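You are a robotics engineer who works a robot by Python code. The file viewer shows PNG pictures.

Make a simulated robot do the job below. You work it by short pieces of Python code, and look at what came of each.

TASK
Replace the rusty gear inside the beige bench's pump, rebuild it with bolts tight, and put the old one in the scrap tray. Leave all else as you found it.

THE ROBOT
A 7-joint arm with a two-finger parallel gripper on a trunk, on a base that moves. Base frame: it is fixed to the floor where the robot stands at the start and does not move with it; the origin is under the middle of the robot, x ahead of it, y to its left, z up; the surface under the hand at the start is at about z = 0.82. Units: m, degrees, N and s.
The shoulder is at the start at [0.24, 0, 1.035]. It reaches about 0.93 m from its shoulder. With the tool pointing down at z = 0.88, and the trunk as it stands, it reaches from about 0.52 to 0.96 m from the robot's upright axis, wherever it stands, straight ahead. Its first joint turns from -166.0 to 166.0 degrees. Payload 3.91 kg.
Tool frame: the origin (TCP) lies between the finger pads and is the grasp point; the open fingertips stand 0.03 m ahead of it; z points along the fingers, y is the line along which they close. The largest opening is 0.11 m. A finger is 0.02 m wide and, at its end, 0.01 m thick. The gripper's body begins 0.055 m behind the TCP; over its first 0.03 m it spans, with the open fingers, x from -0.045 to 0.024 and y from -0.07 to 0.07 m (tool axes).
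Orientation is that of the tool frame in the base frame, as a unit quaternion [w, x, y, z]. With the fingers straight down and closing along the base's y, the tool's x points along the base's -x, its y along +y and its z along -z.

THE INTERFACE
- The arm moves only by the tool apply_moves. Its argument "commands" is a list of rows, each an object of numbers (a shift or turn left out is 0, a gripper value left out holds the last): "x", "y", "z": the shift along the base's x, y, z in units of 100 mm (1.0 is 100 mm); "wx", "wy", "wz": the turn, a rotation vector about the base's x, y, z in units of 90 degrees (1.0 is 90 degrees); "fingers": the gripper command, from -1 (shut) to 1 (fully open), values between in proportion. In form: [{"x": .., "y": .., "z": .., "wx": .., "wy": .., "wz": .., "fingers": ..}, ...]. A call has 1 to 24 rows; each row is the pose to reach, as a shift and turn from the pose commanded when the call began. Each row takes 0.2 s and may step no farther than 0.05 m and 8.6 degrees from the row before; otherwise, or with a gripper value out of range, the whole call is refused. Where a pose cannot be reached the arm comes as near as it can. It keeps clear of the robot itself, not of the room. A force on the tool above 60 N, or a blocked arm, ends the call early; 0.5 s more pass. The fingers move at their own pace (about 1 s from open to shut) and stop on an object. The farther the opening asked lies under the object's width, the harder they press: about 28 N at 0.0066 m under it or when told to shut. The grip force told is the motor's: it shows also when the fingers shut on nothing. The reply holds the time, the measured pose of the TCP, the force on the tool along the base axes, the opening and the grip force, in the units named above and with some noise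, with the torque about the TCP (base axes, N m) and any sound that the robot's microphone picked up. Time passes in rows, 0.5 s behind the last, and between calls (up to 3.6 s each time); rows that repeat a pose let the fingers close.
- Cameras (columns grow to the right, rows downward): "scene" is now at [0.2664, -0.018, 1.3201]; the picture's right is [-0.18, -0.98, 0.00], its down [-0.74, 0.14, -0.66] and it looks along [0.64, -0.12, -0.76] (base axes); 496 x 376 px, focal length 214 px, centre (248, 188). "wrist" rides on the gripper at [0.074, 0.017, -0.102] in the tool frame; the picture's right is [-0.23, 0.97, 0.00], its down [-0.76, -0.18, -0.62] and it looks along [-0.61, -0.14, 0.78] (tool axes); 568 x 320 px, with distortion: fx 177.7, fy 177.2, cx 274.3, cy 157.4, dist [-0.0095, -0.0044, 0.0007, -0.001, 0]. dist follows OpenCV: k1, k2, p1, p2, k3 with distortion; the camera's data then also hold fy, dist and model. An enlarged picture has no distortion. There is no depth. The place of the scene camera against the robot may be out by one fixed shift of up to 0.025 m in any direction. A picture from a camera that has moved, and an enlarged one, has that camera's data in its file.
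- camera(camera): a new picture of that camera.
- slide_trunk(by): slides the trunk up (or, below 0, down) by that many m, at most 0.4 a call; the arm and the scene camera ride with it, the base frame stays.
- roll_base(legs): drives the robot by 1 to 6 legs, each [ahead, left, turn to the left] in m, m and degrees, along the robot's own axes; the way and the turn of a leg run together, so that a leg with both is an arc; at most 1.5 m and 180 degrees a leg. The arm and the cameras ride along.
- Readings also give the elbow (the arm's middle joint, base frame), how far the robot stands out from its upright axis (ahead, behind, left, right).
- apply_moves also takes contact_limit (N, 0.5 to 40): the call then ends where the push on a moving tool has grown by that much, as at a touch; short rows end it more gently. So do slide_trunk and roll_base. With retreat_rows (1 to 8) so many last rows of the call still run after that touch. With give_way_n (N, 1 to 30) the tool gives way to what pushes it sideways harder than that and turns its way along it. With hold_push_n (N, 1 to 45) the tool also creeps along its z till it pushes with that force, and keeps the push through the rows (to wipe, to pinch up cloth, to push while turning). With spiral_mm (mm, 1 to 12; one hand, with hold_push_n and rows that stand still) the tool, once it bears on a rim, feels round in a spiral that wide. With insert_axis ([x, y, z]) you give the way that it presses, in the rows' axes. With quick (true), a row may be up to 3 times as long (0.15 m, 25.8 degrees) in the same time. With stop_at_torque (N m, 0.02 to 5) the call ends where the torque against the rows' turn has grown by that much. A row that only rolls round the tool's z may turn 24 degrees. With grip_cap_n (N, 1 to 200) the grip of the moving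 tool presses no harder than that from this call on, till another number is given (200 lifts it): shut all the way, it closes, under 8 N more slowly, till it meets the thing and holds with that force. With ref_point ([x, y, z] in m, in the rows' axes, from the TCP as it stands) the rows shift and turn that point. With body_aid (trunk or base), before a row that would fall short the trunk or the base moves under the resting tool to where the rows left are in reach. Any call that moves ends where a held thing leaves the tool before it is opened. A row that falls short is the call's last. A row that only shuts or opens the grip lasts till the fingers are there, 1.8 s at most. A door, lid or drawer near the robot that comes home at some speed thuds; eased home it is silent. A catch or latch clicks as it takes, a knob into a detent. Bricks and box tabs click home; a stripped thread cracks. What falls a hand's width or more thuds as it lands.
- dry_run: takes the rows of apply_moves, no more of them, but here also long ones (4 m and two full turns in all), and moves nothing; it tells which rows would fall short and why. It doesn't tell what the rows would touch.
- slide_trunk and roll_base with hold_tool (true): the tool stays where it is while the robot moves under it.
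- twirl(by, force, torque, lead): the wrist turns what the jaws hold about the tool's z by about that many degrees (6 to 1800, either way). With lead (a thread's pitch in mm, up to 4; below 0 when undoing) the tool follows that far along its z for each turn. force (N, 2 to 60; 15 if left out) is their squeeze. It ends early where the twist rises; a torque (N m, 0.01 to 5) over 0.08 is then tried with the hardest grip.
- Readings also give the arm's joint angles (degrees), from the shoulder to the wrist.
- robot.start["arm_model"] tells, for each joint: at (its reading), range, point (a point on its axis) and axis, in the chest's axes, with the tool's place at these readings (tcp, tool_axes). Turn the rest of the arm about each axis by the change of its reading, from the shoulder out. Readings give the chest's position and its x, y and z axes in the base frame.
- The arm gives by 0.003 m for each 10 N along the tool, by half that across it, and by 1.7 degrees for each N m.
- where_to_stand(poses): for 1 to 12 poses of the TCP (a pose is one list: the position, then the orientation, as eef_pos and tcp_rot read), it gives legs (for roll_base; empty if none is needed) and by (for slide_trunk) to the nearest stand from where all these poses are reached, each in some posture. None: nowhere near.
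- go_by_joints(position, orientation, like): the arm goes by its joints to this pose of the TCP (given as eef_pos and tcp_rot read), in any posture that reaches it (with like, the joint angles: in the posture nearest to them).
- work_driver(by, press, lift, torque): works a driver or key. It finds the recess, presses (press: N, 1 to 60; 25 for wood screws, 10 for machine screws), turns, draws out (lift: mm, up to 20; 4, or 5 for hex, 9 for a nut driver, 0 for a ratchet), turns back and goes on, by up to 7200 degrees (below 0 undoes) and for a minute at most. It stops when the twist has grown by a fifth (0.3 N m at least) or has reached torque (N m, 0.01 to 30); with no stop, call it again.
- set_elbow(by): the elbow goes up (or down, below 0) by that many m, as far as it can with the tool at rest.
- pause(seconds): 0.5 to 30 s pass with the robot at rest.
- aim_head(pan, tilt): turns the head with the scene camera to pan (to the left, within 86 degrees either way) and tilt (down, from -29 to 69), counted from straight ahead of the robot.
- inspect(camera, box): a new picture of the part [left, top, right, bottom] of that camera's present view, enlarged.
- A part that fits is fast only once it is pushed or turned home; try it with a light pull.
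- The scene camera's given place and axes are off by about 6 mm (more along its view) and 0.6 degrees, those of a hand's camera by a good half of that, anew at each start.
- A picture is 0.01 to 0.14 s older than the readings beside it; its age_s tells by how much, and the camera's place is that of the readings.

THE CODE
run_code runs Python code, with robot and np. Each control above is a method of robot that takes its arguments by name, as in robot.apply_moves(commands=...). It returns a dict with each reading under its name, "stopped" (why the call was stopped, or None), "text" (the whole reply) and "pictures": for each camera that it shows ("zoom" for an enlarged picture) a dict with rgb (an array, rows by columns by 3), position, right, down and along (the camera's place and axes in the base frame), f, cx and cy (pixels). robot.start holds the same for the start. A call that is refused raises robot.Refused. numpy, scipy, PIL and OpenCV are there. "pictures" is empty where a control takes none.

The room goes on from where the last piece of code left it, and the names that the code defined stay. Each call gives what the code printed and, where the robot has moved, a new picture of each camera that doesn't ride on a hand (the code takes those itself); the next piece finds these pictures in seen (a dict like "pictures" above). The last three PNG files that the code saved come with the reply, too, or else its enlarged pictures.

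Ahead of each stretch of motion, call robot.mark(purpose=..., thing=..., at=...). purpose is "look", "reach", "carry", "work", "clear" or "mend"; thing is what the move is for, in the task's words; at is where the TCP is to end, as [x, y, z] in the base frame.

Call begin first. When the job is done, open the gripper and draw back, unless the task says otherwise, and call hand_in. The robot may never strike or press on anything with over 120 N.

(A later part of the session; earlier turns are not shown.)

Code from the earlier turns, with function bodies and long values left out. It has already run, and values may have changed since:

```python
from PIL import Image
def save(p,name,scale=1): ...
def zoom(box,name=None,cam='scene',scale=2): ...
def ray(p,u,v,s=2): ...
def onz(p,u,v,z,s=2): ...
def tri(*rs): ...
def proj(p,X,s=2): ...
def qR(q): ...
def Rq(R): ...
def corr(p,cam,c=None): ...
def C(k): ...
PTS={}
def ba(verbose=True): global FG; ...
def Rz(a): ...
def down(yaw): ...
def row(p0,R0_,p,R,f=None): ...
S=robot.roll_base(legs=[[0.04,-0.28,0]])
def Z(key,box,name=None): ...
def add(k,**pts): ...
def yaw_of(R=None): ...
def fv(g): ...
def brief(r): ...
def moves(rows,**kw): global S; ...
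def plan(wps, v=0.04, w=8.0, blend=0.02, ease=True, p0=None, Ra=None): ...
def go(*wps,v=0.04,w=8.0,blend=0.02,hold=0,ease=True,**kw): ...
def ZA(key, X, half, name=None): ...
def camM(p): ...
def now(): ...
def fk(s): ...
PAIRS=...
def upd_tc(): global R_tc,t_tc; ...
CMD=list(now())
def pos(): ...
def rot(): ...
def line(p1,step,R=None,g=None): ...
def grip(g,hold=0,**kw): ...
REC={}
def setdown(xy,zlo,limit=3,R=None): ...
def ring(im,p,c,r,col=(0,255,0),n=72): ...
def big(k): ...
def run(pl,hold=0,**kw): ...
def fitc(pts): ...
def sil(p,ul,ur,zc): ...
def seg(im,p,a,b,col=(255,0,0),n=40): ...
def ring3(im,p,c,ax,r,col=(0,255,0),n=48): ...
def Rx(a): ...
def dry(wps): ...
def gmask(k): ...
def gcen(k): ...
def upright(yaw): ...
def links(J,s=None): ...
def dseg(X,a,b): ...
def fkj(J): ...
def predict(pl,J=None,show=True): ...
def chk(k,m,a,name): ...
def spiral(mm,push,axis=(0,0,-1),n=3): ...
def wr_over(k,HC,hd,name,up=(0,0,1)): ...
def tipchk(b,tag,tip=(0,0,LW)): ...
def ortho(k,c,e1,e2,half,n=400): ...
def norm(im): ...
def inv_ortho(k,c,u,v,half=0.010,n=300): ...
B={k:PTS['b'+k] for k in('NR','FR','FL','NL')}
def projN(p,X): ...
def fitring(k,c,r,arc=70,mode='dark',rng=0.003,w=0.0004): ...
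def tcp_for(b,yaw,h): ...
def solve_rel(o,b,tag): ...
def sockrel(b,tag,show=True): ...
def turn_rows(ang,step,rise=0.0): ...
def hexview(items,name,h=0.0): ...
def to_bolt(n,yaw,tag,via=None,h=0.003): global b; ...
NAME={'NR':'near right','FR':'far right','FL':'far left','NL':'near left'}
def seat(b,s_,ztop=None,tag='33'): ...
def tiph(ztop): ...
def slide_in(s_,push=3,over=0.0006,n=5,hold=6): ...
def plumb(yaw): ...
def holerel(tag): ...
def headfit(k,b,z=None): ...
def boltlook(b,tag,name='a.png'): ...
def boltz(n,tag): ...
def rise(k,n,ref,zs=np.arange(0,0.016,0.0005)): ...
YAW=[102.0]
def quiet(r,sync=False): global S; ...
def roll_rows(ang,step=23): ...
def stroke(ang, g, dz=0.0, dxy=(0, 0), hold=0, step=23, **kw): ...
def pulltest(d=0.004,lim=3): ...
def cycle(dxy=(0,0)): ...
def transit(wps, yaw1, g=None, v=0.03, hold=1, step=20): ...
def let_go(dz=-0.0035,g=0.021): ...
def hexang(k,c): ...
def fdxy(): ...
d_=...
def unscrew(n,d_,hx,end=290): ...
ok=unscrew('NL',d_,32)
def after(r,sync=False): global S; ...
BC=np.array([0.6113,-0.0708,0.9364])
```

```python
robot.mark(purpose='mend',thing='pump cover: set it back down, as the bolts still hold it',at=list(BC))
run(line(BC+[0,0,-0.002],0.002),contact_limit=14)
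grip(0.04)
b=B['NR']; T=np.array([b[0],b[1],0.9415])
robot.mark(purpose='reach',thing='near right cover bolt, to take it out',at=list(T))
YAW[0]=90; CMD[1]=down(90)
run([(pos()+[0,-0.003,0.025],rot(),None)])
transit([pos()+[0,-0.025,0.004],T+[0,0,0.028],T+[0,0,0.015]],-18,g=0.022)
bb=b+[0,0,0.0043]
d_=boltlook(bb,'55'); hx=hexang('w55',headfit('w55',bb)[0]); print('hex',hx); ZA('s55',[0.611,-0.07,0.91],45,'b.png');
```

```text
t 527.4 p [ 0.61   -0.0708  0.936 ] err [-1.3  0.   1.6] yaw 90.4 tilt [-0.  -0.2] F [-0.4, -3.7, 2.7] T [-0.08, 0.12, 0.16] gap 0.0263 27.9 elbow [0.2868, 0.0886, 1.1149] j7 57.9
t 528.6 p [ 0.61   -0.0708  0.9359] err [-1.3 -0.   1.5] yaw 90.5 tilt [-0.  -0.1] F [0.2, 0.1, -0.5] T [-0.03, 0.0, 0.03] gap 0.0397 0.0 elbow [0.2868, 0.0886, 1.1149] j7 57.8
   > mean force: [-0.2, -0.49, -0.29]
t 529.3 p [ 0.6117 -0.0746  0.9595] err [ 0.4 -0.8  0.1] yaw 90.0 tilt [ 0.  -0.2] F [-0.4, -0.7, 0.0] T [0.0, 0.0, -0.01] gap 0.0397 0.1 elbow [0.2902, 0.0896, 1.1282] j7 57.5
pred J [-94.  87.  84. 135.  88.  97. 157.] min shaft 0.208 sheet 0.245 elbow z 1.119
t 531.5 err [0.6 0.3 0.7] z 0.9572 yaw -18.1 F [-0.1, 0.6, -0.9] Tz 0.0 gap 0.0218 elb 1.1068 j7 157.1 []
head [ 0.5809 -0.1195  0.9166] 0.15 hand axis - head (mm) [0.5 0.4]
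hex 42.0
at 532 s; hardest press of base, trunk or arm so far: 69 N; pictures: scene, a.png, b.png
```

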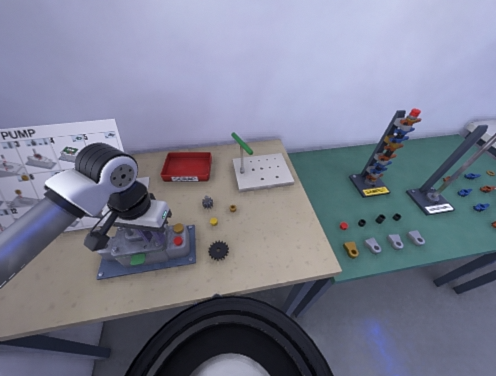

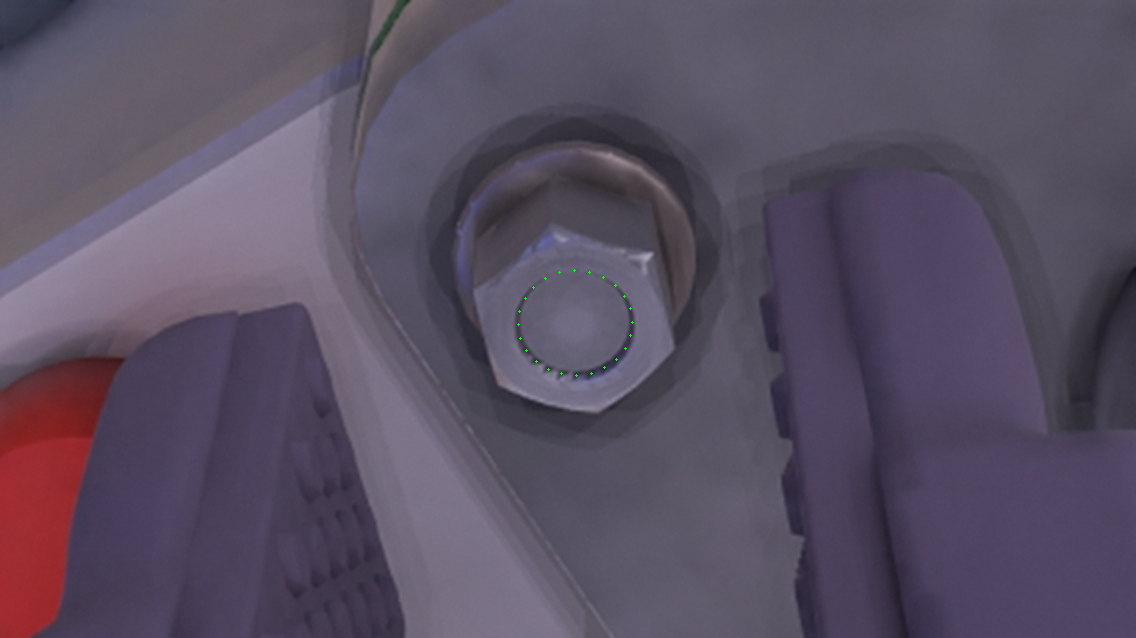

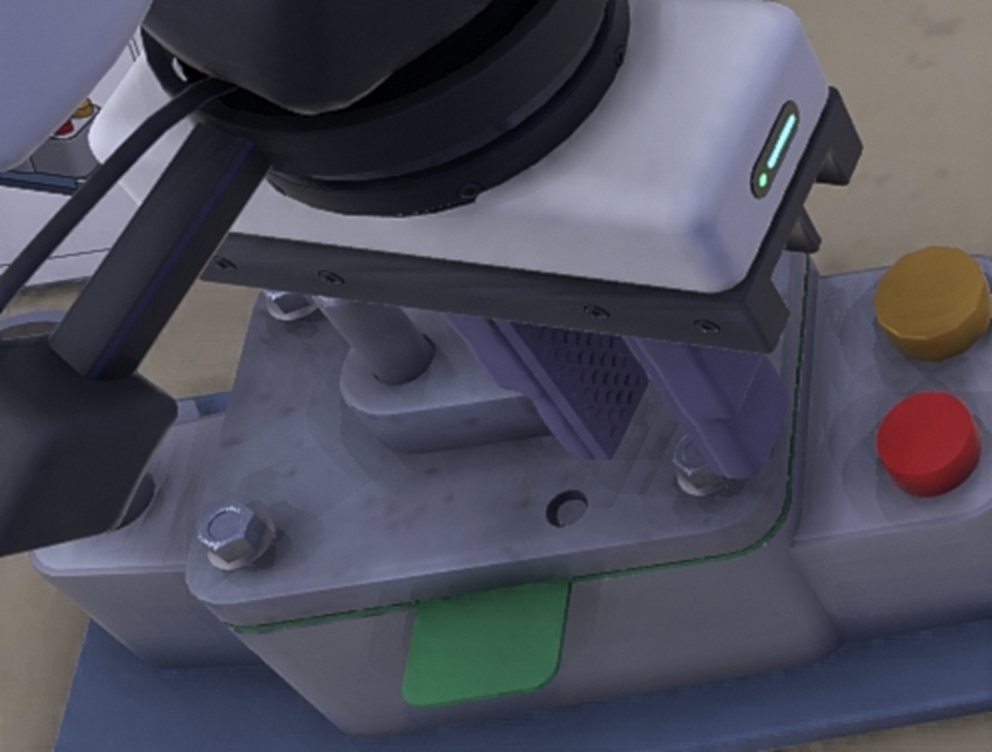

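```python
HOLE={'h2':PTS['h2'],'h3':PTS['h3'],'h4':PTS['h4'],'d2':PTS['d2'],'d1':PTS['d1']}
for k in HOLE: HOLE[k]=np.array([HOLE[k][0],HOLE[k][1],0.839])
def vmove(T,yaw=None,step=0.005,**kw):
    y=YAW[0] if yaw is None else yaw; r=run(line(T,step,down(y)),**kw); YAW[0]=y; return r
def extract(n,d_,hx):
    y=hx+60*round((YAW[0]-hx)/60)
    vmove([pos()[0]-0.7*d_[0],pos()[1]-0.7*d_[1],0.9416],y)
    robot.mark(purpose='work',thing='%s cover bolt: undo the last thread and draw it out'%NAME[n],at=list(pos()+[0,0,0.026]))
    stroke(110-YAW[0],0.003,dz=0.0012)
    r=vmove(pos()+[0,0,0.026],step=0.003,contact_limit=6)
    return not r['stopped']
def to_rack(n,hn):
    H=HOLE[hn]; T=H+[0,0,0.03+0.002+0.016+0.006]
    robot.mark(purpose='carry',thing='%s cover bolt: into the rack'%NAME[n],at=list(H+[0,0,0.033]))
    wps=[(pos()+[0,0,0.035 if n[1]=='L' else 0.012],),([0.66,-0.25,1.0],),([0.80,-0.49,0.97],),(T+[0,0,0.04],),(T,)]
    if n[1]=='L': wps=wps[:1]+[([pos()[0],-0.10,1.015],)]+wps[1:]
    pl=plan(wps,blend=0.04,v=0.045); predict(pl); run(pl,hold=1); return H
ok=extract('NR',d_,hx)
if ok:
    ZA('s56',now()[0]+[0,0,-0.04],25,'c.png'); H=to_rack('NR','h4'); ZA('w56',H+[0,0,0.012],36,'a.png'); ZA('s57',H+[0,0,0.012],21,'b.png')
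```

```text
t 532.6 p [ 0.5808 -0.1188  0.9424] err [0.5 0.8 0.8] yaw -17.9 tilt [ 0.  -0.1] F [-0.3, 0.6, -0.3] T [0.0, -0.01, -0.01] gap 0.0218 0.0 elbow [0.2885, 0.0883, 1.1029] j7 157.1
t 535.6 err [-0.9  0.2  0.7] z 0.9435 yaw 110.0 F [-0.7, 0.5, 0.3] Tz 0.02 gap 0.0094 elb 1.1168 j7 29.1 []
t 537.8 p [ 0.5801 -0.1195  0.9677] err [-0.2  0.1 -1.1] yaw 110.1 tilt [-0.1  0.1] F [0.2, -0.2, 1.1] T [-0.04, -0.01, -0.01] gap 0.0094 16.3 elbow [0.287, 0.0896, 1.1273] j7 29.0
pred J [-6. 88. 93. 54. 90. 86. 22.] min shaft 0.217 sheet 0.243 elbow z 1.122
t 541.2 p [ 0.9092 -0.5134  0.8983] err [-0.8 -1.4  5.3] yaw 109.9 tilt [0.1 0.2] F [-0.9, 1.4, 11.7] T [0.02, 0.06, -0.01] gap 0.0094 16.9 elbow [0.6407, -0.2738, 1.1218] j7 22.2
at 541 s; hardest press of base, trunk or arm so far: 69 N; pictures: scene, c.png, a.png, b.png
```

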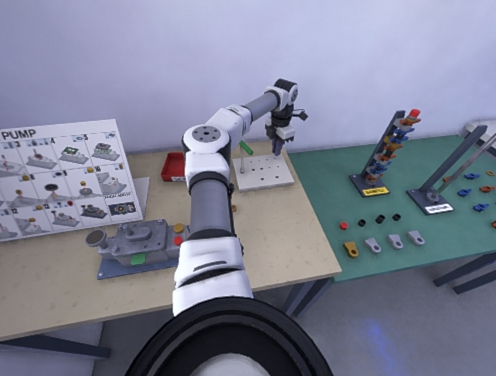

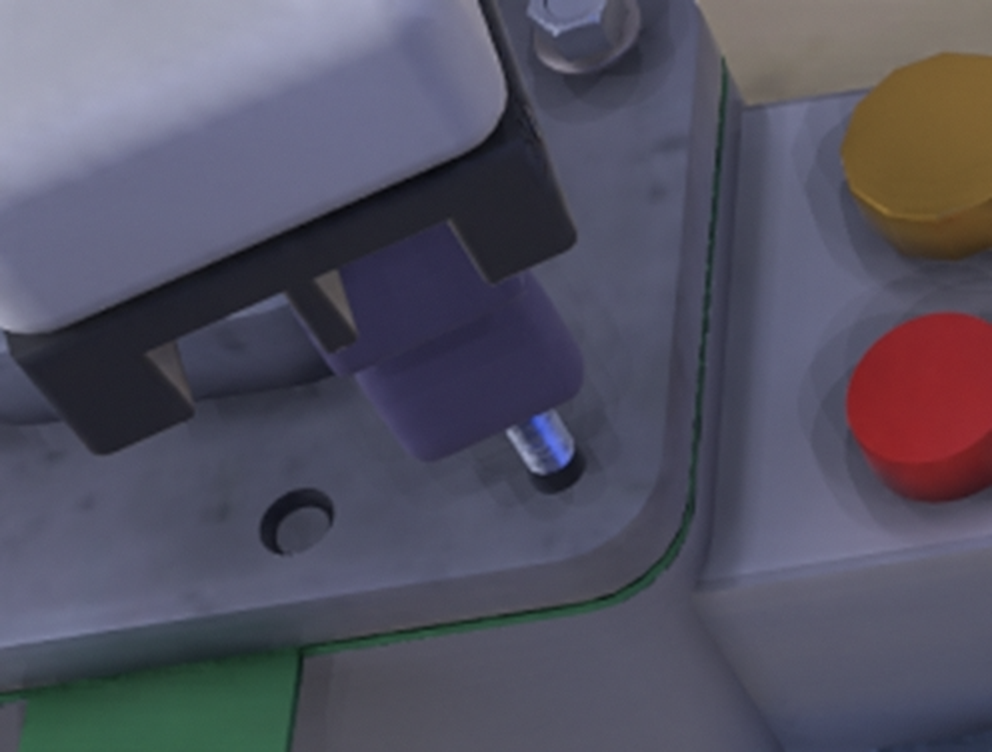

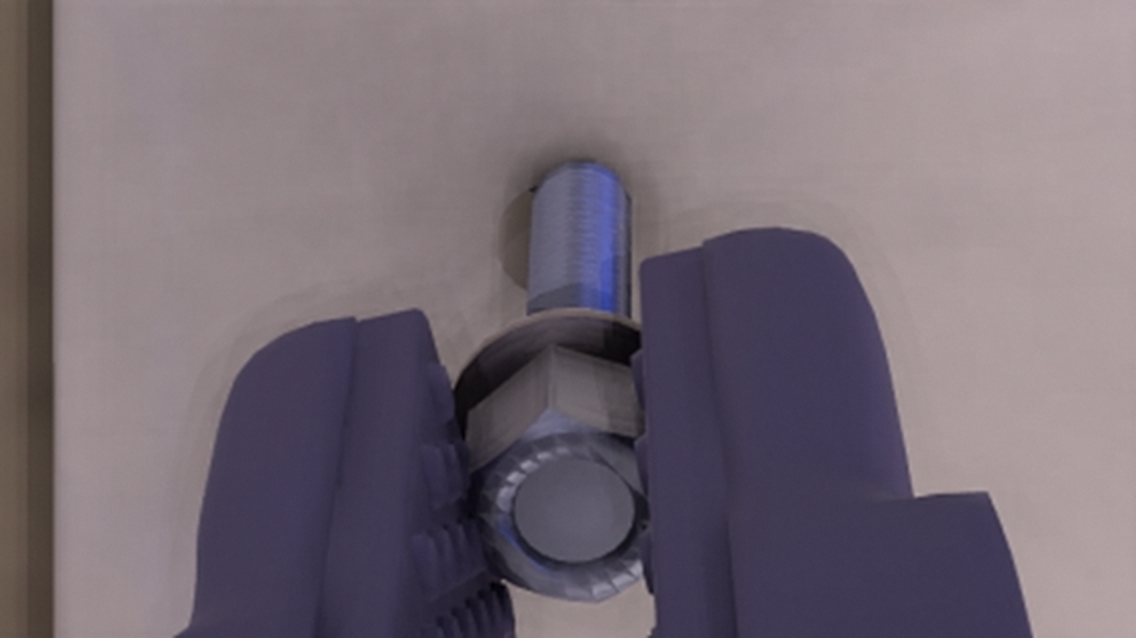

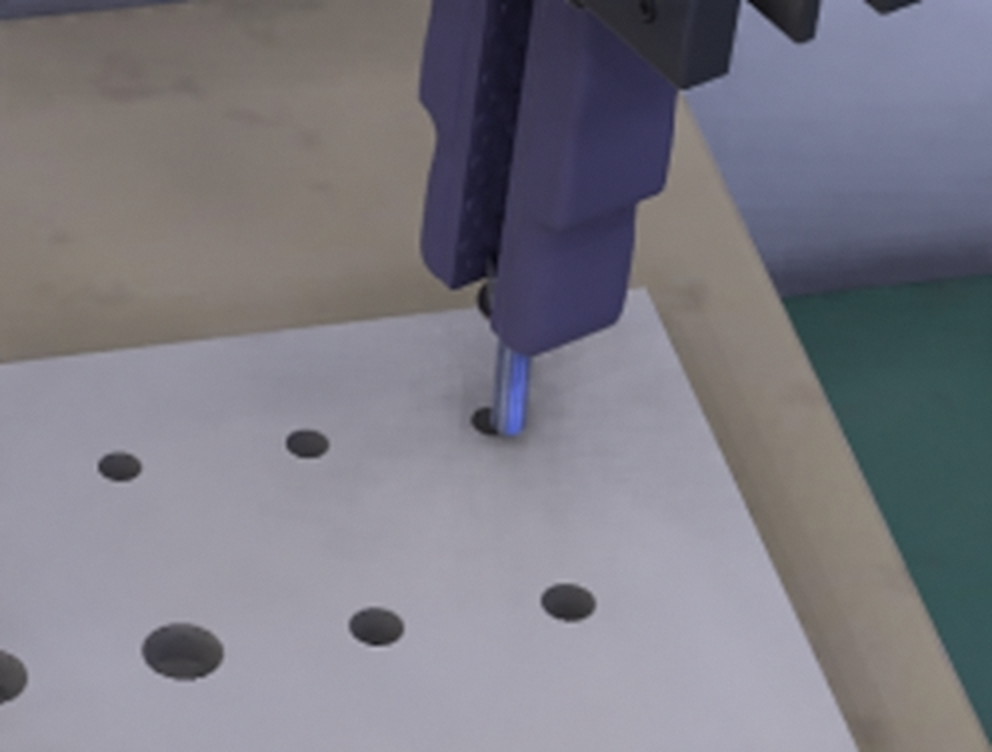

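```python
robot.mark(purpose='mend',thing='near right cover bolt: lift off the rack and aim at the hole',at=list(H+[0,0,0.065]))
run([(np.array([0.9095,-0.5122,0.9005]),rot(),None),(np.array([0.9098,-0.5105,0.9055]),rot(),-1)],hold=1)
ZA('w58',H+[0,0,0.012],36,'a.png'); ZA('s58',H+[0,0,0.012],21,'b.png')
p,R=now()
for k in('w58','s58'):
    print(k,[proj(C(k),p+R.apply([0,0,z])).round(0) for z in(0.0245,0.032,0.057,0.060)],proj(C(k),H).round(0))
```

```text
t 542.1 p [ 0.9089 -0.5122  0.9053] err [-0.9 -1.7 -0.2] yaw 110.0 tilt [0.  0.1] F [-0.2, 0.1, -0.4] T [-0.01, 0.01, 0.04] gap 0.0092 28.3 elbow [0.6408, -0.2679, 1.1256] j7 22.1
w58 [array([588., 569.]), array([586., 500.]), array([582., 304.]), array([582., 284.])] [565. 243.]
s58 [array([520., 229.]), array([515., 266.]), array([499., 384.]), array([497., 398.])] [490. 423.]
at 542 s; hardest press of base, trunk or arm so far: 69 N; pictures: scene, a.png, b.png
```

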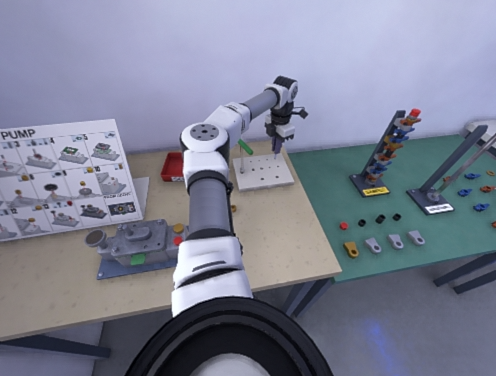

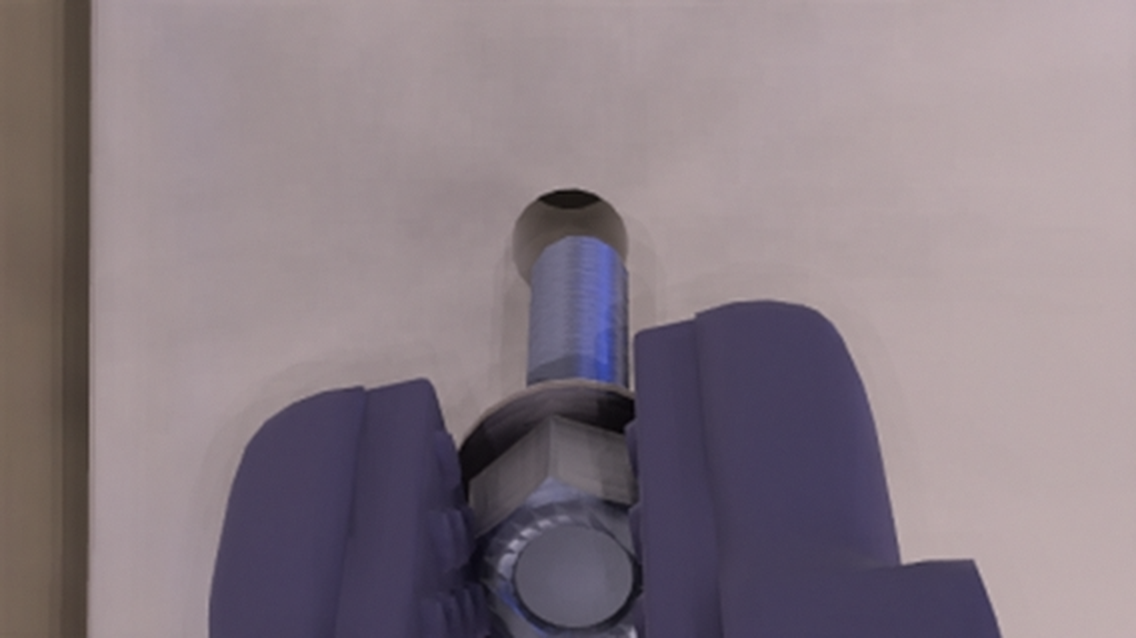

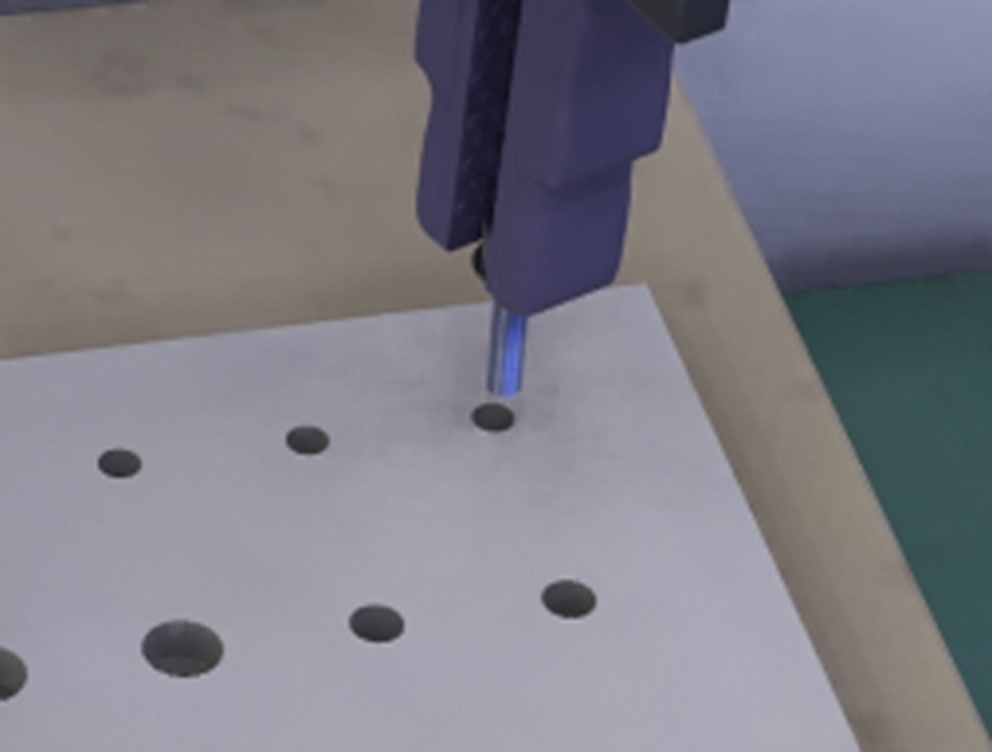

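```python
zt_=now()[0][2]-0.059
for k,t_,h_ in(('w58',(578,279),(570,244)),('s58',(504,386),(492,417))):
    a=onz(C(k),*t_,zt_); h=onz(C(k),*h_,0.839); print(k,a,h,((a-h)*1e3).round(1))
p,R=now(); print('tip in tool',R.inv().apply(onz(C('w58'),578,279,zt_)-p),'head',R.inv().apply(onz(C('w58'),575,577,p[2]-0.0245)-p))
```

```text
w58 [ 0.9093 -0.5128  0.8463] [ 0.9096 -0.5119  0.839 ] [-0.3 -0.9  7.3]
s58 [ 0.9105 -0.5137  0.8463] [ 0.9114 -0.5127  0.839 ] [-0.9 -1.   7.3]
tip in tool [ 0.0008 -0.0001  0.059 ] head [-0.0003 -0.0007  0.0245]
at 542 s; hardest press of base, trunk or arm so far: 69 N; pictures: none, as the robot has not moved
```

```python
robot.mark(purpose='carry',thing='near right cover bolt: into the rack',at=list(H+[0,0,0.044]))
def lower_in(dxy,ztouch,depth,lim=3,sp=(1.5,3),step=0.0015):
    p0=pos()+[dxy[0],dxy[1],-0.001]; n=int(np.ceil((p0[2]-(ztouch-depth-0.005))/step)); step=max(step,(p0[2]-(ztouch-depth-0.005))/23); n=min(n,23)
    r=run([(p0,rot(),None)]+[(p0+[0,0,-step*i],rot(),None) for i in range(1,n+1)],contact_limit=lim)
    h=now()[0][2]-ztouch; print('sunk %.1f'%(-h*1e3))
    if h>-0.004 and sp:
        spiral(*sp); h=now()[0][2]-ztouch; print('sunk %.1f'%(-h*1e3))
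    return -h
d=lower_in((0.0004,0.0009),0.898,0.015)
ZA('w59',H+[0,0,0.012],36,'a.png'); ZA('s59',H+[0,0,0.012],21,'b.png');
```

```text
t 546.2 p [ 0.9106 -0.5099  0.8836] err [ 0.4 -0.3  0. ] yaw 110.0 tilt [0.1 0.1] F [-0.1, -0.4, 0.2] T [0.0, 0.02, -0.01] gap 0.0092 27.9 elbow [0.646, -0.2684, 1.1139] j7 22.1
   > stopped in row 18: the force on the tool changed by as much as was asked; the commanded pose now lies on the r
sunk 14.4
at 546 s; hardest press of base, trunk or arm so far: 69 N; pictures: scene, a.png, b.png
```

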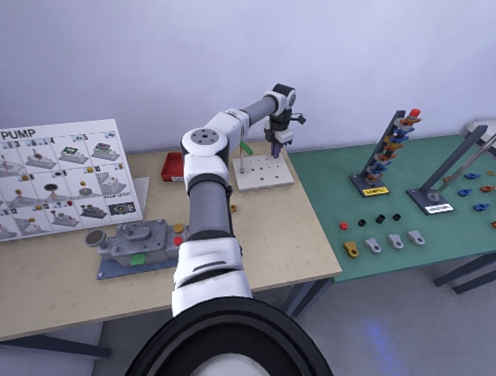

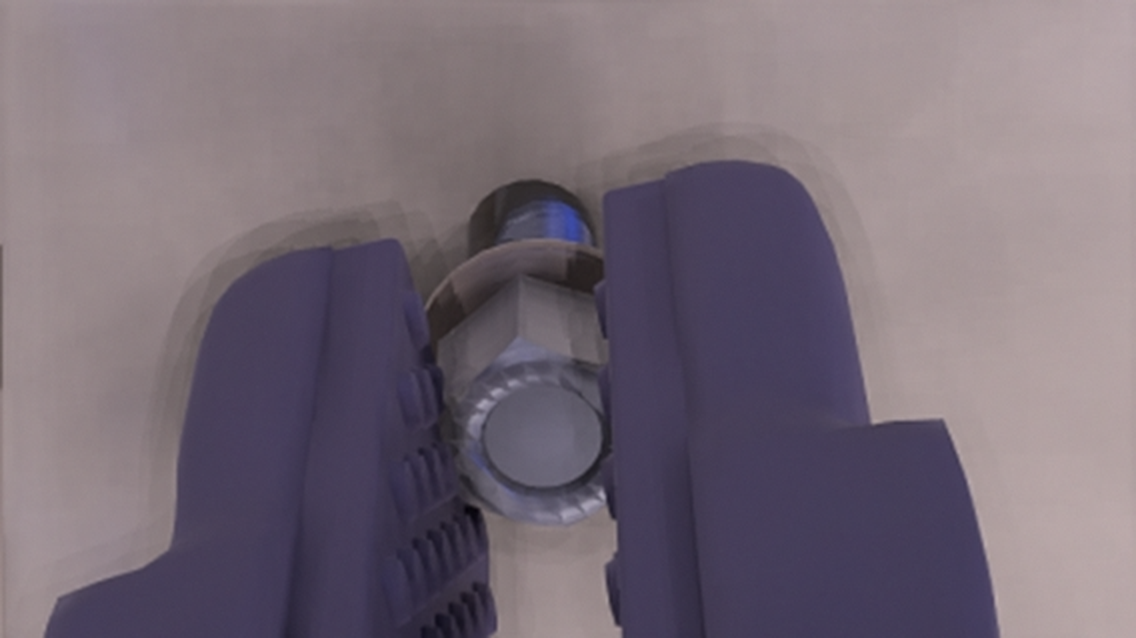

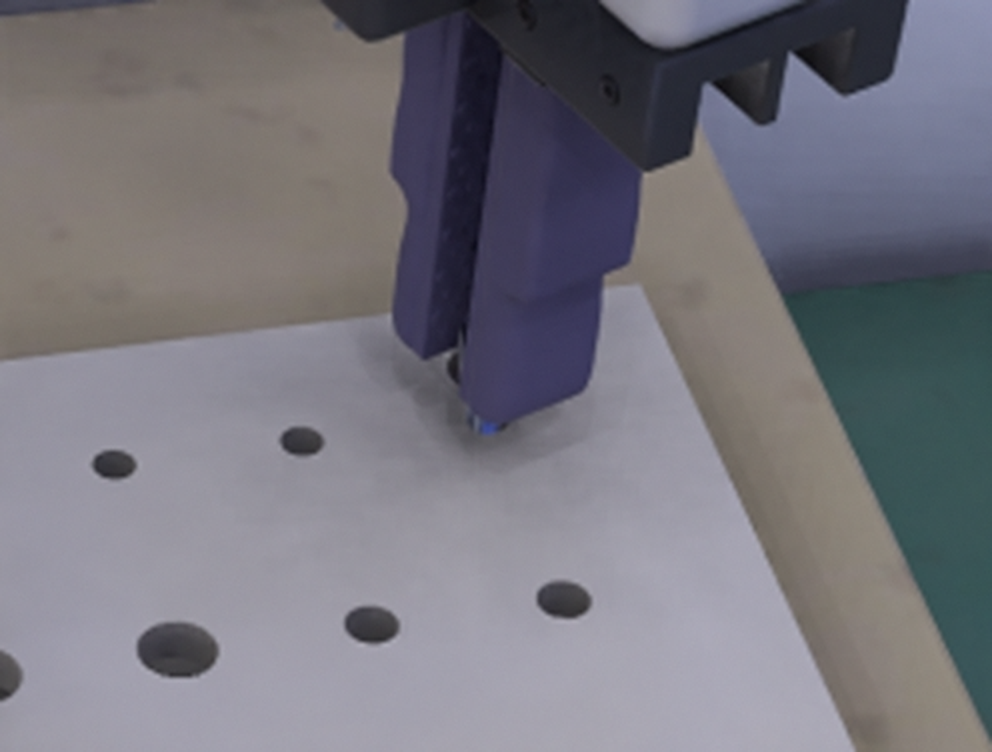

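```python
PARK={'NR':('h4',now()[0].copy())}
def to_pump(n,yaw,zT=0.9566,g=0.022):
    b=B[n]; T=np.array([b[0],b[1],zT])
    wps=[pos()+[0,0,0.045],[0.80,-0.49,0.985],[0.66,-0.25,1.01]]+([[b[0],-0.10,1.02],T+[0,0,0.06]] if n[1]=='L' else [T+[0,0,0.04]])+[T]
    return transit(wps,yaw,g=g,v=0.045)
def to_rack(n,hn):
    H=HOLE[hn]; T=np.array([H[0]+0.0003,H[1]+0.0017,0.905])
    robot.mark(purpose='carry',thing='%s cover bolt: into the rack'%NAME[n],at=[H[0],H[1],0.8836])
    wps=[(pos()+[0,0,0.02],),([0.66,-0.25,1.0],),([0.80,-0.49,0.98],),(T+[0,0,0.055],),(T,)]
    if n[1]=='L': wps=[(pos()+[0,0,0.06],),([pos()[0],-0.10,1.035],)]+wps[1:]
    pl=plan(wps,blend=0.03,v=0.045); predict(pl); run(pl,hold=1); return H
def extract(n,d_,hx):
    y=hx+60*round((YAW[0]-hx)/60)
    vmove([pos()[0]-0.7*d_[0],pos()[1]-0.7*d_[1],0.9416],y)
    robot.mark(purpose='work',thing='%s cover bolt: undo the last thread and draw it out'%NAME[n],at=list(pos()+[0,0,0.026]))
    stroke(110-YAW[0],0.0,dz=0.0012)
    r=vmove(pos()+[0,0,0.028],step=0.004,contact_limit=6)
    return not r['stopped']
def bolt_vs_hole(H,tag,r_h=0.0036,zt=0.059):
    k='w'+tag; ZA(k,H+[0,0,0.014],40); p,R=now()
    hc,s1=fitring(k,H,r_h,75,mode='hole',rng=0.004,w=0.00025)
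    hd,s2=fitring(k,p+R.apply([0,0,0.0245]),0.0031,180,rng=0.003,w=0.0003)
    tp=hd+R.apply([0.001,0.0006,zt-0.0245]); rel=(tp-hc)[:2]
    print('hole',hc,'%.2f'%s1,'head in tool',(R.inv().apply(hd-p)*1e3).round(1),'%.2f'%s2,'tip-hole',(rel*1e3).round(2))
    im=big(k); ring(im,C(k),hc,r_h,(255,0,0),24); ring(im,C(k),hd,0.0031,n=24); ring(im,C(k),tp,0.0026,(0,255,255),24); Image.fromarray(im).save('a.png'); return rel
def fetch(n,yaw,hn,tag):
    robot.mark(purpose='reach',thing='%s cover bolt, to take it out'%NAME[n],at=[B[n][0],B[n][1],0.9416])
    grip(0.02); to_pump(n,yaw); bb=B[n]+[0,0,0.0043]
    d_=boltlook(bb,tag+'a','b.png'); hx=hexang('w'+tag+'a',headfit('w'+tag+'a',bb)[0]); print('hex',hx)
    if np.linalg.norm(d_)>0.004 or not extract(n,d_,hx): return None,None
    H=to_rack(n,hn); rel=bolt_vs_hole(H,tag,0.0043 if hn[0]=='d' else 0.0036); ZA('s'+tag,H+[0,0,0.012],21,'c.png'); return H,rel
H,rel=fetch('FR',-18,'h3','60')
```

```text
t 547.0 p [ 0.9106 -0.5098  0.8835] err [ 0.4 -0.2 -0. ] yaw 110.0 tilt [0.1 0.1] F [0.2, -0.2, 1.0] T [0.01, 0.0, -0.01] gap 0.02 0.1 elbow [0.646, -0.2684, 1.1139] j7 22.1
   > mean force: [0.23, -0.13, 0.13]
pred J [-85.  86.  84. 125.  90.  98. 158.] min shaft 0.196 sheet 0.226 elbow z 1.114
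t 550.7 err [ 1.5  3.  -1. ] z 0.9556 yaw -18.2 F [0.0, 0.5, 0.3] Tz -0.02 gap 0.0219 elb 1.1118 j7 158.7 []
head [ 0.6416 -0.1181  0.9166] 0.16 hand axis - head (mm) [2.2 1.7]
hex 42.0
t 551.8 p [ 0.6417 -0.1211  0.9413] err [ 1.  -0.5 -0.3] yaw -18.1 tilt [ 0.  -0.1] F [0.6, -0.5, 0.7] T [0.04, 0.01, 0.01] gap 0.0219 0.2 elbow [0.3403, 0.0833, 1.1039] j7 158.2
t 554.5 err [ 0.2  0.4 -0.4] z 0.9424 yaw 110.2 F [2.5, -0.2, -0.3] Tz 0.0 gap 0.0089 elb 1.1142 j7 29.8 []
t 556.2 p [ 0.6399 -0.12    0.9701] err [-0.9  0.6 -0.7] yaw 110.0 tilt [0.3 0. ] F [-0.3, 0.2, 1.3] T [0.06, -0.02, 0.0] gap 0.0089 28.5 elbow [0.3454, 0.0868, 1.13] j7 30.0
pred J [-11.  88.  92.  58.  90.  87.  23.] min shaft 0.215 sheet 0.242 elbow z 1.126
t 559.7 p [ 0.909  -0.4792  0.9051] err [-1.  -1.   0.1] yaw 110.0 tilt [0.3 0.1] F [0.3, 0.1, 0.5] T [0.0, -0.03, -0.01] gap 0.0089 28.1 elbow [0.6406, -0.2368, 1.1229] j7 22.2
hole [ 0.9107 -0.4787  0.839 ] 0.25 head in tool [-0.5 -0.5 24.5] 0.14 tip-hole [-1.24 -0.98]
at 560 s; hardest press of base, trunk or arm so far: 69 N; pictures: scene, b.png, a.png, c.png
```

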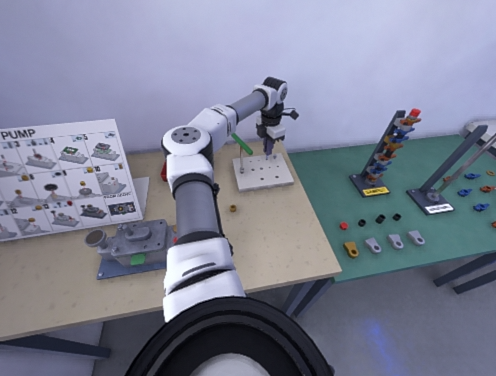

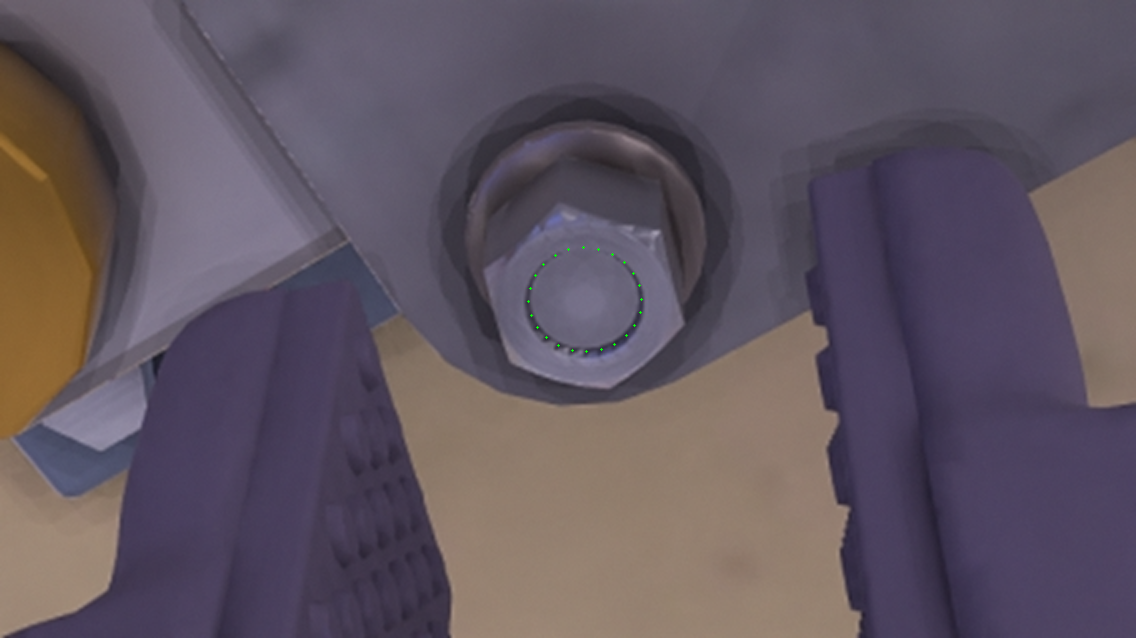

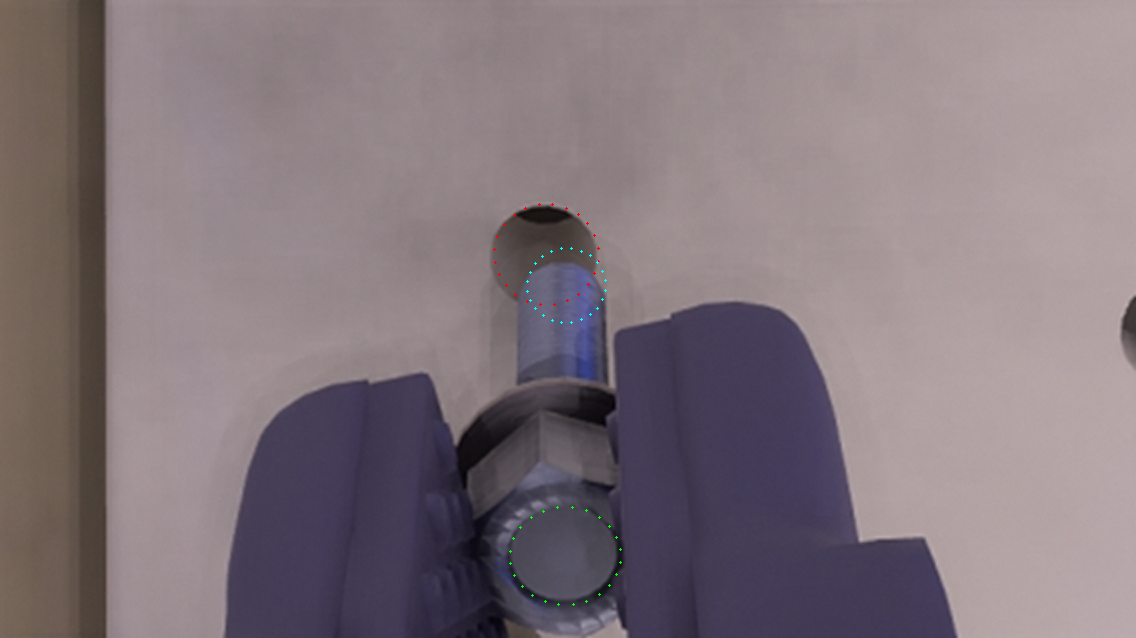

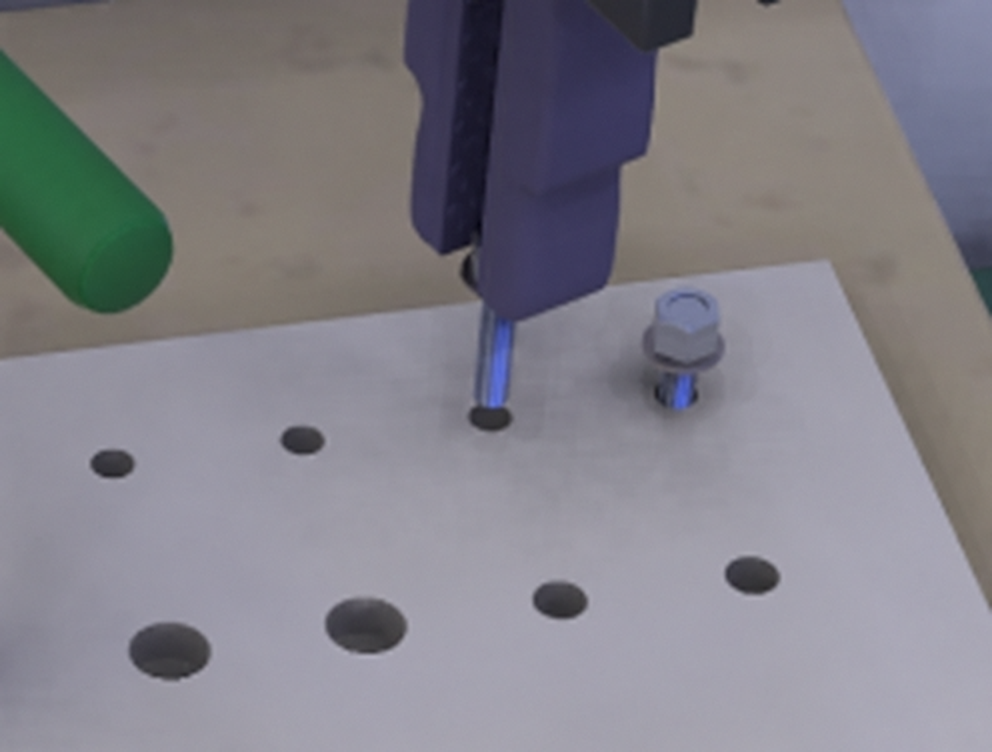

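```python
def bolt_vs_hole(H,tag,r_h=0.0037,zt=0.059):
    k='w'+tag; ZA(k,H+[0,0,0.014],40); p,R=now()
    hc,s1=fitring(k,H,r_h,75,mode='hole',rng=0.004,w=0.0002)
    hd,s2=fitring(k,p+R.apply([0,0,0.0245]),0.0031,180,rng=0.003,w=0.0003)
    tp=hd+R.apply([0.0,0.0002,zt-0.0245]); rel=(tp-hc)[:2]
    print('hole',hc,'%.2f'%s1,'head in tool',(R.inv().apply(hd-p)*1e3).round(1),'%.2f'%s2,'tip-hole',(rel*1e3).round(2))
    im=big(k); ring(im,C(k),hc,r_h,(255,0,0),24); ring(im,C(k),hd,0.0031,n=24); ring(im,C(k),tp,0.0026,(0,255,255),24); Image.fromarray(im).save('a.png'); return rel
d=lower_in((0.0011,-0.0001),0.898,0.015)
if d>0.012:
    PARK['FR']=('h3',now()[0].copy()); H,rel=fetch('FL',-12,'h2','61')
```

```text
t 561.7 p [ 0.9105 -0.4793  0.8985] err [-0.6 -1.1 -0. ] yaw 109.9 tilt [ 0.2 -0. ] F [0.1, -1.6, 0.2] T [-0.08, 0.01, 0.01] gap 0.0089 27.9 elbow [0.6389, -0.2384, 1.1172] j7 22.6
   > stopped in row 7: the force on the tool changed by as much as was asked; the commanded pose now lies on the ro
sunk -0.5
t 565.7 p [ 0.9114 -0.4779  0.8845] err [0. 0. 0.] yaw 110.0 tilt [-0.1  1.1] F [-0.4, -0.4, -0.1] T [-0.01, 0.0, 0.0] gap 0.0089 27.8 elbow [0.6409, -0.2426, 1.1145] j7 22.9
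   > mean force: [-0.04, -0.41, 0.88]
   > the tool went since the first touch: [0.0007, -0.0006, -0.0138]
   > stopped in row 3: it sank and bears again, or is held from two sides; the commanded pose is now the measured o
sunk 13.5
t 566.4 p [ 0.9112 -0.4779  0.8845] err [-0.1 -0.   0. ] yaw 110.0 tilt [-0.1  1.1] F [-0.4, -0.7, 0.4] T [-0.04, 0.0, -0.01] gap 0.02 0.1 elbow [0.6409, -0.2426, 1.1145] j7 22.9
   > mean force: [0.33, 0.05, -0.06]
pred J [-92.  84.  82. 116.  92. 100. 169.] min shaft 0.204 sheet 0.210 elbow z 1.102
t 570.5 err [ 0.6 -1.2 -1.5] z 0.9551 yaw -12.1 F [0.3, 0.9, 0.0] Tz 0.0 gap 0.0219 elb 1.1084 j7 168.7 []
head [ 0.6424 -0.0215  0.9165] 0.18 hand axis - head (mm) [ 1.3 -1.1]
hex 44.0
t 571.9 p [ 0.6407 -0.0203  0.9407] err [-1.   0.2 -0.9] yaw -15.3 tilt [-0.2 -0. ] F [-1.2, 0.4, -0.3] T [0.0, -0.04, 0.01] gap 0.0219 0.1 elbow [0.2941, 0.0883, 1.1227] j7 172.2
t 574.6 err [ 0.5 -1.8  0.1] z 0.9429 yaw 110.1 F [0.6, -3.0, -0.3] Tz -0.02 gap 0.009 elb 1.1343 j7 46.9 []
t 576.4 p [ 0.643  -0.0207  0.97  ] err [ 1.2 -0.3 -0.8] yaw 109.9 tilt [ 0.2 -0.2] F [0.0, -0.5, 0.2] T [-0.03, -0.02, 0.03] gap 0.009 28.0 elbow [0.2939, 0.0851, 1.1511] j7 47.1
pred J [-15.  91.  97.  62.  86.  85.  24.] min shaft 0.243 sheet 0.228 elbow z 1.141
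t 580.4 p [ 0.9101 -0.4504  0.9026] err [-0.1 -4.1 -2.4] yaw 110.0 tilt [ 0.3 -0.1] F [0.6, 0.7, -0.1] T [0.01, 0.0, 0.02] gap 0.009 27.8 elbow [0.6383, -0.2118, 1.1385] j7 23.5
hole [ 0.9105 -0.4465  0.839 ] 0.24 head in tool [-2.8 -0.8 24.5] 0.11 tip-hole [-0.56 -1.19]
at 580 s; hardest press of base, trunk or arm so far: 69 N; pictures: scene, b.png, a.png, c.png
```

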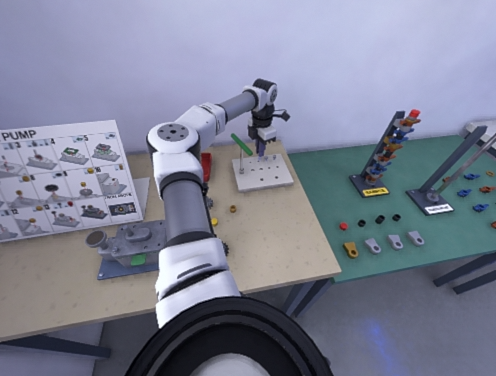

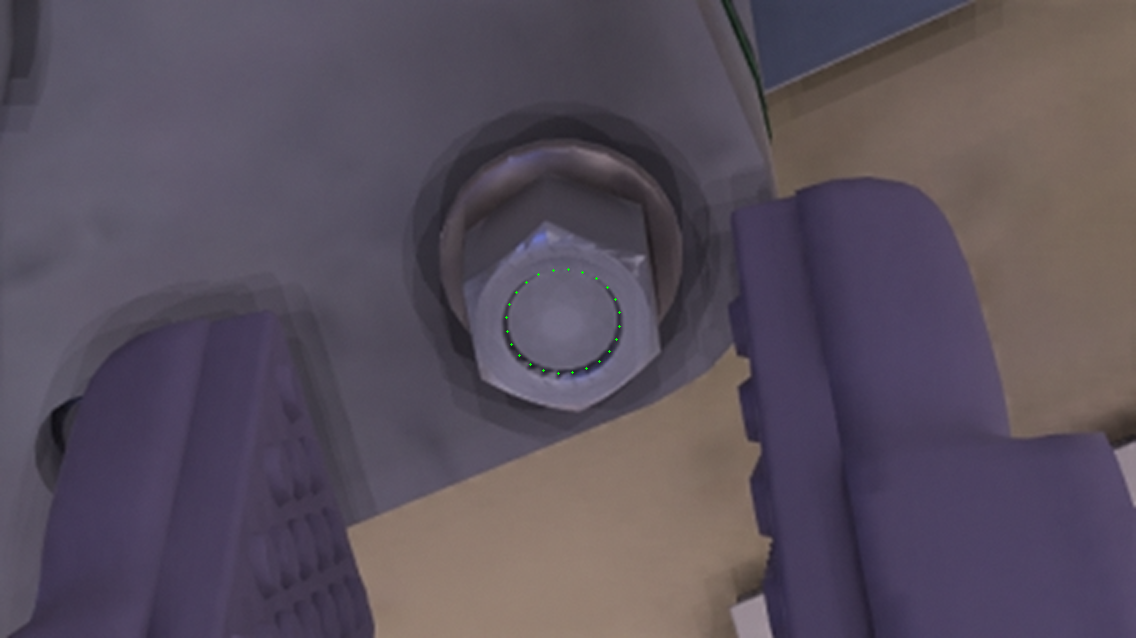

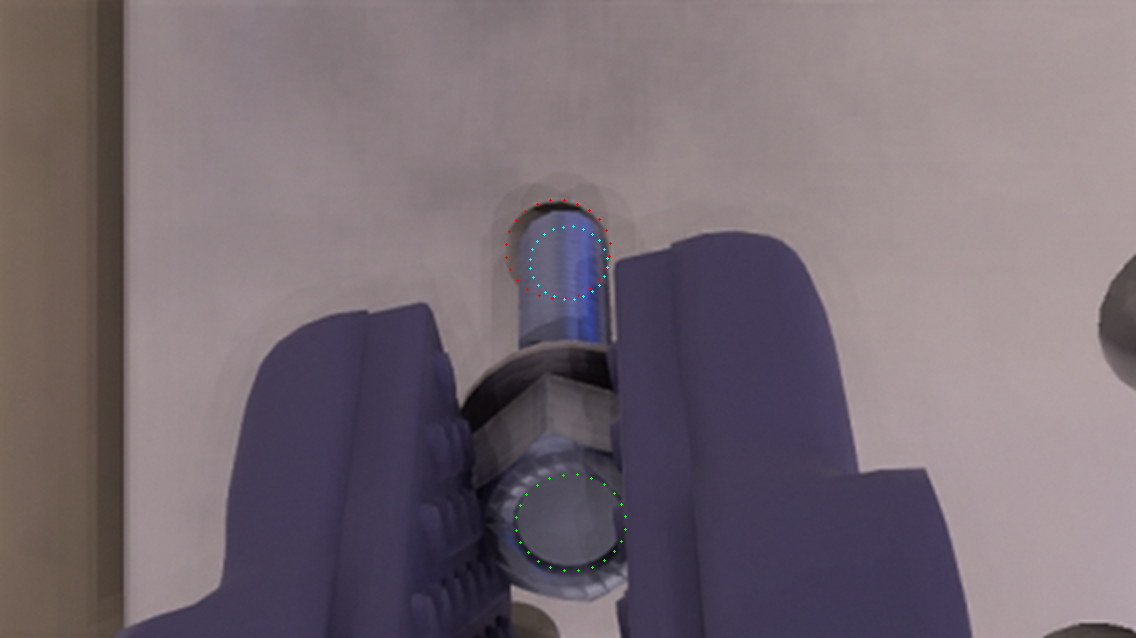

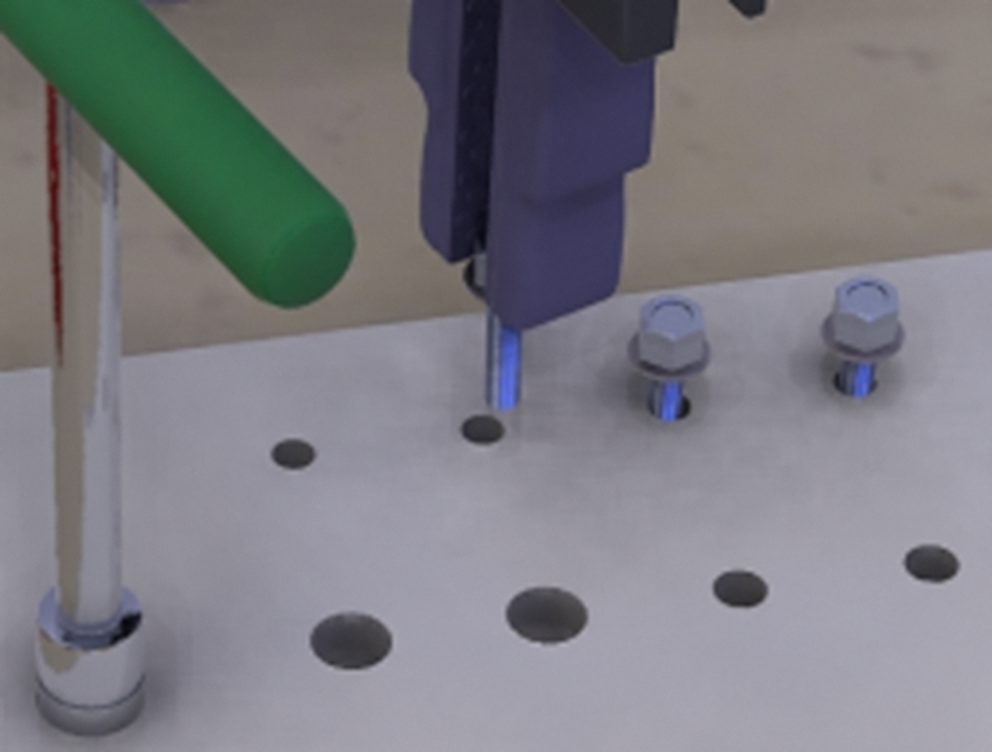

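```python
def two_view(tag,wt,wh,st,sh_,zh,zt):
    A=[];y=[]
    for k,t_,h_ in(('w'+tag,wt,wh),('s'+tag,st,sh_)):
        a=onz(C(k),*t_,zt); h=onz(C(k),*h_,zh); d=a-C(k)['position']; kk=d[:2]/-d[2]; A+=[[1,0,kk[0]],[0,1,kk[1]]]; y+=list((a-h)[:2])
    s,res,*_=np.linalg.lstsq(np.array(A),np.array(y),rcond=None); print('rel,dz',(s*1e3).round(2),'resid',(np.sqrt(res)*1e3).round(2)); return s
s_=two_view('61',(563,249),(557,250),(503,400),(482,429),0.839,now()[0][2]-0.059)
d=lower_in(-s_[:2],0.898,0.015)
if d>0.012:
    PARK['FL']=('h2',now()[0].copy()); H,rel=fetch('NL',-10,'d2','62')
```

```text
rel,dz [-0.17 -3.    1.52] resid [0.32]
t 582.3 p [ 0.9105 -0.445   0.8981] err [ 0.1 -1.7  0. ] yaw 110.0 tilt [ 0.2 -0.2] F [1.1, 0.2, 0.5] T [0.02, 0.02, 0.01] gap 0.009 28.1 elbow [0.6381, -0.214, 1.1355] j7 23.8
   > stopped in row 7: the force on the tool changed by as much as was asked; the commanded pose now lies on the ro
sunk -0.1
t 587.9 p [ 0.9108 -0.4463  0.8832] err [0. 0. 0.] yaw 109.9 tilt [ 0.2 -0.1] F [-0.4, -0.2, 0.1] T [-0.01, 0.01, -0.02] gap 0.009 27.7 elbow [0.6341, -0.2117, 1.1252] j7 23.6
   > mean force: [-0.18, -0.08, 1.39]
   > the tool went since the first touch: [0.0002, -0.0022, -0.015]
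   > stopped in row 3: it sank and bears again, or is held from two sides; the commanded pose is now the measured o
sunk 14.8
t 588.7 p [ 0.9102 -0.4466  0.8817] err [-0.6 -0.3 -1.5] yaw 110.0 tilt [ 0.1 -0.2] F [0.6, 0.0, -1.1] T [0.02, 0.0, -0.01] gap 0.0201 0.1 elbow [0.6341, -0.2117, 1.1252] j7 23.6
   > mean force: [0.25, 0.18, 0.46]
pred J [-102.   85.   83.  125.   90.   99.  167.] min shaft 0.210 sheet 0.256 elbow z 1.107
t 593.3 err [ 2.3 -1.5  1.8] z 0.9584 yaw -10.0 F [0.3, 0.2, -0.3] Tz -0.01 gap 0.022 elb 1.1262 j7 167.2 []
head [ 0.5807 -0.0226  0.9166] 0.15 hand axis - head (mm) [ 1.9 -0.1]
hex 49.0
t 594.4 p [ 0.5797 -0.0211  0.9426] err [ 0.6 -0.2  1. ] yaw -11.1 tilt [-0.4 -0.3] F [0.6, -0.5, 0.4] T [0.02, 0.0, 0.01] gap 0.022 0.1 elbow [0.2347, 0.085, 1.1184] j7 168.3
t 597.1 err [-0.6 -0.4 -2.1] z 0.9407 yaw 110.0 F [-0.2, 0.4, -0.1] Tz 0.06 gap 0.0088 elb 1.131 j7 47.3 []
t 598.9 p [ 0.5781 -0.0221  0.9694] err [-1.1 -1.2 -1.4] yaw 109.8 tilt [0.1 0. ] F [1.4, 0.3, -0.7] T [-0.01, 0.01, -0.04] gap 0.0088 28.5 elbow [0.2296, 0.0832, 1.1473] j7 47.6
pred J [-12.  92.  98.  70.  85.  84.  13.] min shaft 0.247 sheet 0.258 elbow z 1.147
t 602.9 p [ 0.8638 -0.5109  0.9033] err [-1.2 -0.8 -1.7] yaw 109.7 tilt [0.3 0.1] F [0.3, 0.6, 0.1] T [0.02, 0.0, 0.01] gap 0.0088 27.7 elbow [0.6394, -0.2298, 1.1431] j7 13.2
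hole [ 0.8655 -0.509   0.839 ] 0.25 head in tool [ 0.3 -0.5 24.5] 0.12 tip-hole [-0.94 -2.02]
at 603 s; hardest press of base, trunk or arm so far: 69 N; pictures: scene, b.png, a.png, c.png
```

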